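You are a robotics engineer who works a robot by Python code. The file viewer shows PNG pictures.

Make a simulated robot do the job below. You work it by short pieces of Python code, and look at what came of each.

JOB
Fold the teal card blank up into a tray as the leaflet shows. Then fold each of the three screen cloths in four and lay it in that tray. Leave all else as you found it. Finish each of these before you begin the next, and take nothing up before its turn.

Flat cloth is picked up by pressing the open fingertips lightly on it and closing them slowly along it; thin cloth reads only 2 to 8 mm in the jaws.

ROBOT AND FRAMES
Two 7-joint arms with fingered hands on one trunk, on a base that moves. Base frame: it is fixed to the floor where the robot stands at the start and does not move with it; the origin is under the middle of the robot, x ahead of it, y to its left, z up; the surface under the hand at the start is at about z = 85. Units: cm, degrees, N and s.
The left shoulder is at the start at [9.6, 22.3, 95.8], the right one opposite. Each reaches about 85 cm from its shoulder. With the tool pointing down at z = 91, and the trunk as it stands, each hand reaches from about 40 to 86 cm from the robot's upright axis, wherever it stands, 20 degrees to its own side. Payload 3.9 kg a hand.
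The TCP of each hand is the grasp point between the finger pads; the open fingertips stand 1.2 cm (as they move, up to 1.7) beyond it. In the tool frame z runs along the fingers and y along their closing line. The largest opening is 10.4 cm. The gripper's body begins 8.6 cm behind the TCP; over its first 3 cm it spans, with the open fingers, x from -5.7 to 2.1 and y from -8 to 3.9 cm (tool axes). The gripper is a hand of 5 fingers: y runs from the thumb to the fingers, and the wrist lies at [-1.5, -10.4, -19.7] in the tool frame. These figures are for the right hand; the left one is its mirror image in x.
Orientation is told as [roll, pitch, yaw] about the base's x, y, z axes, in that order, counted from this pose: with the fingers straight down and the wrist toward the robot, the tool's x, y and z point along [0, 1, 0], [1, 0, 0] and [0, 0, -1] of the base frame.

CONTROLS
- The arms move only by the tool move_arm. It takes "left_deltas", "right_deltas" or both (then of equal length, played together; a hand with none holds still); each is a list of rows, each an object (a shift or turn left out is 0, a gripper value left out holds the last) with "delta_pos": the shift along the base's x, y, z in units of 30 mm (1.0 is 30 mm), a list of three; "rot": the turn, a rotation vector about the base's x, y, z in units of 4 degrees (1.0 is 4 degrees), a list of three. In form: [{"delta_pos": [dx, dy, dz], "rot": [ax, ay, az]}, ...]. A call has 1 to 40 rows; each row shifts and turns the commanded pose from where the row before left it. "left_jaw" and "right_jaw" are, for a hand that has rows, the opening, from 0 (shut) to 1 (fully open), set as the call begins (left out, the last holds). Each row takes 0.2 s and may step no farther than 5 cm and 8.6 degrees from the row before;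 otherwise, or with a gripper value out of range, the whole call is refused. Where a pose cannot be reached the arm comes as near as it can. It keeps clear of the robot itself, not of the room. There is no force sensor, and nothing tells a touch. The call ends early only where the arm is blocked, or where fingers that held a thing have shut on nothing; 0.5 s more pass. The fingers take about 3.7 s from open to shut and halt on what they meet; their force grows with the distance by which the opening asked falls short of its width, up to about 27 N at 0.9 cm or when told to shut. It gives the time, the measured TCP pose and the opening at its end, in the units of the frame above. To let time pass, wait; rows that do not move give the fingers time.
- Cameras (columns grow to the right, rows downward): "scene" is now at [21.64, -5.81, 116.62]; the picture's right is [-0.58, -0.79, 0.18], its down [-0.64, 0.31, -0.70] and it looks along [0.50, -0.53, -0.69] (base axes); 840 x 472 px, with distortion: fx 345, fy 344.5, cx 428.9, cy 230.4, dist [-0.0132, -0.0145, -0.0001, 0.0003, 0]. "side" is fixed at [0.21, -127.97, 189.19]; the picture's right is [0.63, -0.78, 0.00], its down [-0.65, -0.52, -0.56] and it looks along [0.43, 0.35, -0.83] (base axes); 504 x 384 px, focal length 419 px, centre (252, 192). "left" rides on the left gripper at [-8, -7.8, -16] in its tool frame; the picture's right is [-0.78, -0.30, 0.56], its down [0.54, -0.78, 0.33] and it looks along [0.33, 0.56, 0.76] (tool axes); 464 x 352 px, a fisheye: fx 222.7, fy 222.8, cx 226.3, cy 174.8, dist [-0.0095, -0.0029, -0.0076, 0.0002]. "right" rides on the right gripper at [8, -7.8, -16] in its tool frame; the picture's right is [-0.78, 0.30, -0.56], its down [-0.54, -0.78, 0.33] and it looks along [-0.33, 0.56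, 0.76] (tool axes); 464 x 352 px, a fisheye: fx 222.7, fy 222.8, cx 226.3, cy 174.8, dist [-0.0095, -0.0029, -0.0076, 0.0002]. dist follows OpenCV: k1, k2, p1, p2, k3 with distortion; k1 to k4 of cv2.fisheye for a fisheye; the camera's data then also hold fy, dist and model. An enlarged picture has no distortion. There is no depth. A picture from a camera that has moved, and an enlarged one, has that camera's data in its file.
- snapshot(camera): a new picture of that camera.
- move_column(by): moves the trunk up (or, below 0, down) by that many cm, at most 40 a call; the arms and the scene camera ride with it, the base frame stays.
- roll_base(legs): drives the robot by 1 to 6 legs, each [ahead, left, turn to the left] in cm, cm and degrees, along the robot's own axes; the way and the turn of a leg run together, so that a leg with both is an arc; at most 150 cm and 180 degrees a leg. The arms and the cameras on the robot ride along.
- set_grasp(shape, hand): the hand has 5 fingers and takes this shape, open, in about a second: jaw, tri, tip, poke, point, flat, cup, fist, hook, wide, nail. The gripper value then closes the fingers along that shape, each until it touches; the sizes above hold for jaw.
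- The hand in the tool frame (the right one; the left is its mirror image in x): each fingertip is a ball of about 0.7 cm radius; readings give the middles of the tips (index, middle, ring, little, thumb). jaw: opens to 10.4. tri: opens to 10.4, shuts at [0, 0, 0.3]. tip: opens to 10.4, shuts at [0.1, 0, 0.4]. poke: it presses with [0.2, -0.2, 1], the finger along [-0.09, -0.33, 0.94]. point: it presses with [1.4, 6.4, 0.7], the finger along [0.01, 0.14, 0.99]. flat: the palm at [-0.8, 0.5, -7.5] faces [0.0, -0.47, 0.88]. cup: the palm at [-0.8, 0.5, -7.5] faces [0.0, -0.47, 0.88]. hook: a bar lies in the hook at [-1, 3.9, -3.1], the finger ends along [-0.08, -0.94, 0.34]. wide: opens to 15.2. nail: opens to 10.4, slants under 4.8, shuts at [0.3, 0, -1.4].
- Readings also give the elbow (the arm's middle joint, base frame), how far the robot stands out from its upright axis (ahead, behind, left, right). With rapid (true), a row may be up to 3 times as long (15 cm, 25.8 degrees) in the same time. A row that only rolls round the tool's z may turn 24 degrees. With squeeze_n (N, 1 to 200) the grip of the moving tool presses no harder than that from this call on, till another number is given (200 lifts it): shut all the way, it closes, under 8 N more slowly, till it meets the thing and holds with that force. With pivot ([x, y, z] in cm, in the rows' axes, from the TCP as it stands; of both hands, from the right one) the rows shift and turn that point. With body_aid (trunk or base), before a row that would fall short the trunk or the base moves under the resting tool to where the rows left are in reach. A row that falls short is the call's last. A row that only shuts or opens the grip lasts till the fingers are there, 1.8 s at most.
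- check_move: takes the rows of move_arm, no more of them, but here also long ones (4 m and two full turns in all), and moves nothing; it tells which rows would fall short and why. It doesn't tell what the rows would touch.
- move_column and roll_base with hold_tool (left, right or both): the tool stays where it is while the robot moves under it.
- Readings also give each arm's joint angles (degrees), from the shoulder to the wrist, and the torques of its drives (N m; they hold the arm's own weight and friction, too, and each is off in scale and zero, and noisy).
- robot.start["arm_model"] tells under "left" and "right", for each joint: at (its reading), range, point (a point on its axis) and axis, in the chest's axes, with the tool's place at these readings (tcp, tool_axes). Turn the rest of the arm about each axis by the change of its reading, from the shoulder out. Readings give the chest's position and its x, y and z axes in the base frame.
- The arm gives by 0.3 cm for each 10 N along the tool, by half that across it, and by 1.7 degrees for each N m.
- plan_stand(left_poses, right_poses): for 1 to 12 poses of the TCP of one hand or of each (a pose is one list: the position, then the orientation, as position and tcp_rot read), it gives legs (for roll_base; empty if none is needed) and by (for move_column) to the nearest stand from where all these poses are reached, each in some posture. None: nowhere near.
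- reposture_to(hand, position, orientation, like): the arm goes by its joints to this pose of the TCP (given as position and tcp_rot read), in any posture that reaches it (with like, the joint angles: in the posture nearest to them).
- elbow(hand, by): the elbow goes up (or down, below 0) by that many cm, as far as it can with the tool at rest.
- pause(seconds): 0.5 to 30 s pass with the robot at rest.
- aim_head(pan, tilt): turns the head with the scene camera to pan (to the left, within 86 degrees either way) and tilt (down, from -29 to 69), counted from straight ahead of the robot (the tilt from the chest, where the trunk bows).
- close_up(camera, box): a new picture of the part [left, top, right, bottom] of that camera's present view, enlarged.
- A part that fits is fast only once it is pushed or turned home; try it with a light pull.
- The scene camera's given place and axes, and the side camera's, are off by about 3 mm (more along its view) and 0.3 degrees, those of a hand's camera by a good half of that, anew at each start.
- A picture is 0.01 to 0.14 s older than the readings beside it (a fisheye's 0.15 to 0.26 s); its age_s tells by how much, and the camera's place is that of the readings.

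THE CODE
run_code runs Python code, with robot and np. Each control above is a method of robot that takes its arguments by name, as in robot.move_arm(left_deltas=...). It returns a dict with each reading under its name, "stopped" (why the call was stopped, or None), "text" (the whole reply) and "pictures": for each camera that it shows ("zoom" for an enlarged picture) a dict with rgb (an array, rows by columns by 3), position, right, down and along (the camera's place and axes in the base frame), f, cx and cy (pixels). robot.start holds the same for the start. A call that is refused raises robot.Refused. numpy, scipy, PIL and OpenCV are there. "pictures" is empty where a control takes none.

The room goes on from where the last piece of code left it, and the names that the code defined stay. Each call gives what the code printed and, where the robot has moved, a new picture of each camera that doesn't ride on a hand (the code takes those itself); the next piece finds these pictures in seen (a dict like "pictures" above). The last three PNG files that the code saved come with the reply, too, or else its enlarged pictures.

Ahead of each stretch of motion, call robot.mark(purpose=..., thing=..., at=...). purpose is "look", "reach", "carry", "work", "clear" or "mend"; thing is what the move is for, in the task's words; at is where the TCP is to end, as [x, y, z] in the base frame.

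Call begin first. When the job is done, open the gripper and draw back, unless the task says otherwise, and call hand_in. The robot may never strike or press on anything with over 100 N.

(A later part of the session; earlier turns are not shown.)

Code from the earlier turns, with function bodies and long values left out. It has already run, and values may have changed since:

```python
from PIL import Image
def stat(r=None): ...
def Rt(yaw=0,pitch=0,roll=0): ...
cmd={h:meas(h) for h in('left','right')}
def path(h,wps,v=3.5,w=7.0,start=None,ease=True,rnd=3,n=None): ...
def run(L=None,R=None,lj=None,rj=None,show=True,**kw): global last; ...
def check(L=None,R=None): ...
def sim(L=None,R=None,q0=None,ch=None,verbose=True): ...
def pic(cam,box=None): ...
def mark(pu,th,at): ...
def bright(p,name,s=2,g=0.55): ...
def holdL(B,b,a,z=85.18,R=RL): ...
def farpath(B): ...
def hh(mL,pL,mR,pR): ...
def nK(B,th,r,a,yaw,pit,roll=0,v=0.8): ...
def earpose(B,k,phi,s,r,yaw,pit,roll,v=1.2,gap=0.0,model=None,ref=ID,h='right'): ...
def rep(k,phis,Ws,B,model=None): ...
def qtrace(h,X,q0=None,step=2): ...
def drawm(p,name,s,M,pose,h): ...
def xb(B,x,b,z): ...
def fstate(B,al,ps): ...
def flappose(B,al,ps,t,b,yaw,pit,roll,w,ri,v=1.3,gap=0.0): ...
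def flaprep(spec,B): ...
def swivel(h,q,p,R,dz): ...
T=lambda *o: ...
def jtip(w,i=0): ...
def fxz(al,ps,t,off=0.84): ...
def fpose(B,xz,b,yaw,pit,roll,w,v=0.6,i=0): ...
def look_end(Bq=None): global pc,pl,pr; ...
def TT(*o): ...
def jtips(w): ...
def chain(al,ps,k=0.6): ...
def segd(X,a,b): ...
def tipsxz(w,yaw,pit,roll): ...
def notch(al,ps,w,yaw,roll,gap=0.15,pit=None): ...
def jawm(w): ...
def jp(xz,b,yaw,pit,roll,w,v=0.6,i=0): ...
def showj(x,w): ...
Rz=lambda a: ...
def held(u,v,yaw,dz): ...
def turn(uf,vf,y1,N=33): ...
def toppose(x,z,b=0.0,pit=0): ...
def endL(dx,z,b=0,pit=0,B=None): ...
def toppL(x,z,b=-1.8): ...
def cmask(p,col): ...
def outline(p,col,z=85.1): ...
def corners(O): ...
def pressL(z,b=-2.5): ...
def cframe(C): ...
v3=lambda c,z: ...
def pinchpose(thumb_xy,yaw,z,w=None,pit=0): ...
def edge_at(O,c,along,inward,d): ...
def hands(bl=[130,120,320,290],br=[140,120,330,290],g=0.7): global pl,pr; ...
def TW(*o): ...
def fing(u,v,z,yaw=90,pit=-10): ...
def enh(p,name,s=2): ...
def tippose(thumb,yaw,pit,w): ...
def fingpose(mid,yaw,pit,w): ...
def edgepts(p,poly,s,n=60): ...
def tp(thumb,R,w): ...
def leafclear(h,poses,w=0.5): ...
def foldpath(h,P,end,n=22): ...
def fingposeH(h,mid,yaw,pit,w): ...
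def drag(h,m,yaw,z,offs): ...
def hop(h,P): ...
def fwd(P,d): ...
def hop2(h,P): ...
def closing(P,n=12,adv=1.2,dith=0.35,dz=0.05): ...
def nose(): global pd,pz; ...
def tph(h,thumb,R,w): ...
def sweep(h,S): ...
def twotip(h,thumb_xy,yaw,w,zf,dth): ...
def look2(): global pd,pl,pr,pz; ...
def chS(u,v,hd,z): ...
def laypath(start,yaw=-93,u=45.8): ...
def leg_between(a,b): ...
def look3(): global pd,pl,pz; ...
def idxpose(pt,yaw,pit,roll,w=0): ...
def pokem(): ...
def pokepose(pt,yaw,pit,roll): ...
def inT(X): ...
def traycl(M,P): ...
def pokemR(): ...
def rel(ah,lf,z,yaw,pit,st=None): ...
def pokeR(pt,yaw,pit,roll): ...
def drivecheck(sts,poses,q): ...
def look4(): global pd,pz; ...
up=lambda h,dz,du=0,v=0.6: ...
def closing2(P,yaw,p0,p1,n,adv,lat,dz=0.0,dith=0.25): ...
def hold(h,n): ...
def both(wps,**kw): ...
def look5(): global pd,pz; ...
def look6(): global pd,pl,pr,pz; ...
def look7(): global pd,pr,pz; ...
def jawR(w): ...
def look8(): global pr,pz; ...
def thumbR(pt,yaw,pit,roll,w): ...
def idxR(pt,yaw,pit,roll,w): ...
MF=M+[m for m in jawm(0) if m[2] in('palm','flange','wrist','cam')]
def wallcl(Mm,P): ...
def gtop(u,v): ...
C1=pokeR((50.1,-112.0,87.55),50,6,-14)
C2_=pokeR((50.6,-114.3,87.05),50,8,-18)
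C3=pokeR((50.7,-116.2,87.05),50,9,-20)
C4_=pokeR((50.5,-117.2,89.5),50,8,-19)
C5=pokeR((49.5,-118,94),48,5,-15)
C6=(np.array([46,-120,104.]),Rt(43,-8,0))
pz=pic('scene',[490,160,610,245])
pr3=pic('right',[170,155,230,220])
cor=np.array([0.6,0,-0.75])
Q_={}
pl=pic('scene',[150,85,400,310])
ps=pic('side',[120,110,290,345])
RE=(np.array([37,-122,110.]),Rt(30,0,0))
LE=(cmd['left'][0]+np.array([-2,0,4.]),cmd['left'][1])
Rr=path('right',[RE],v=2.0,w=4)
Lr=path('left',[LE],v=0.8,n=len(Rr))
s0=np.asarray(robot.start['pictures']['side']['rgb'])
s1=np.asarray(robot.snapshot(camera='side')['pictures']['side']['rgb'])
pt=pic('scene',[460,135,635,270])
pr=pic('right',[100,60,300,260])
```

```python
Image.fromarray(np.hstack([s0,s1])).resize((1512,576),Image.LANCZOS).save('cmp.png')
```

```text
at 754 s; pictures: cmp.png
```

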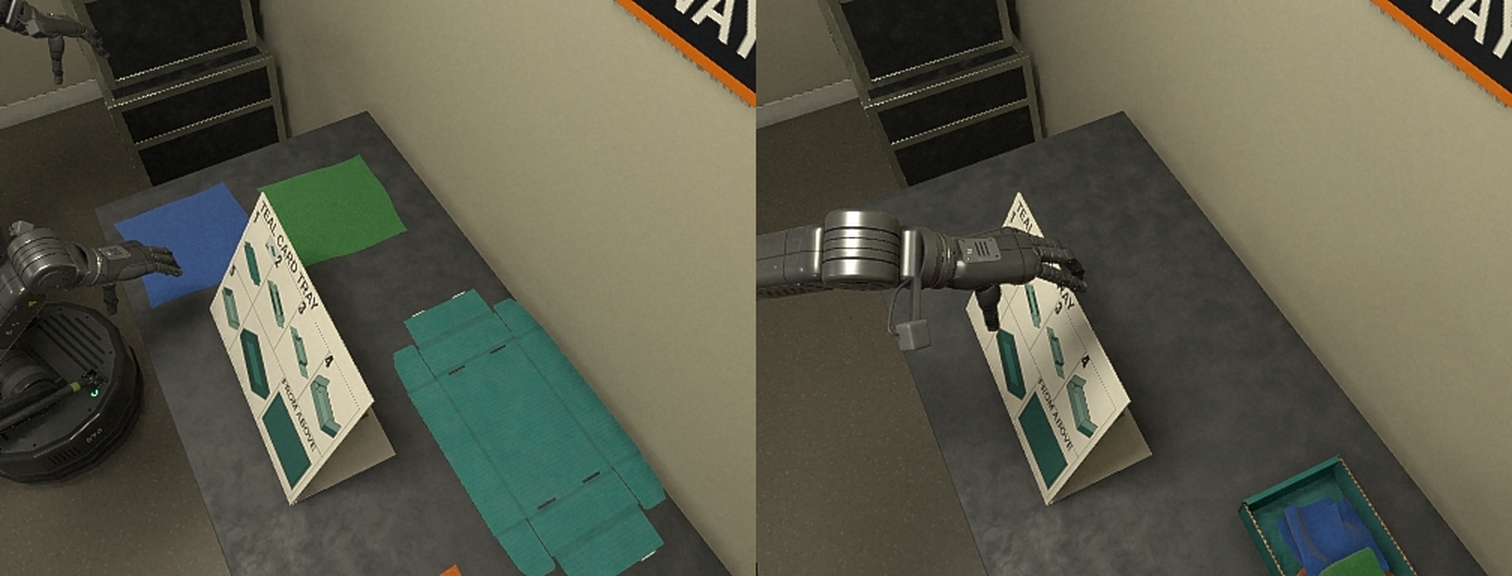

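Request:
hand_in()

```text
Handed in.
```

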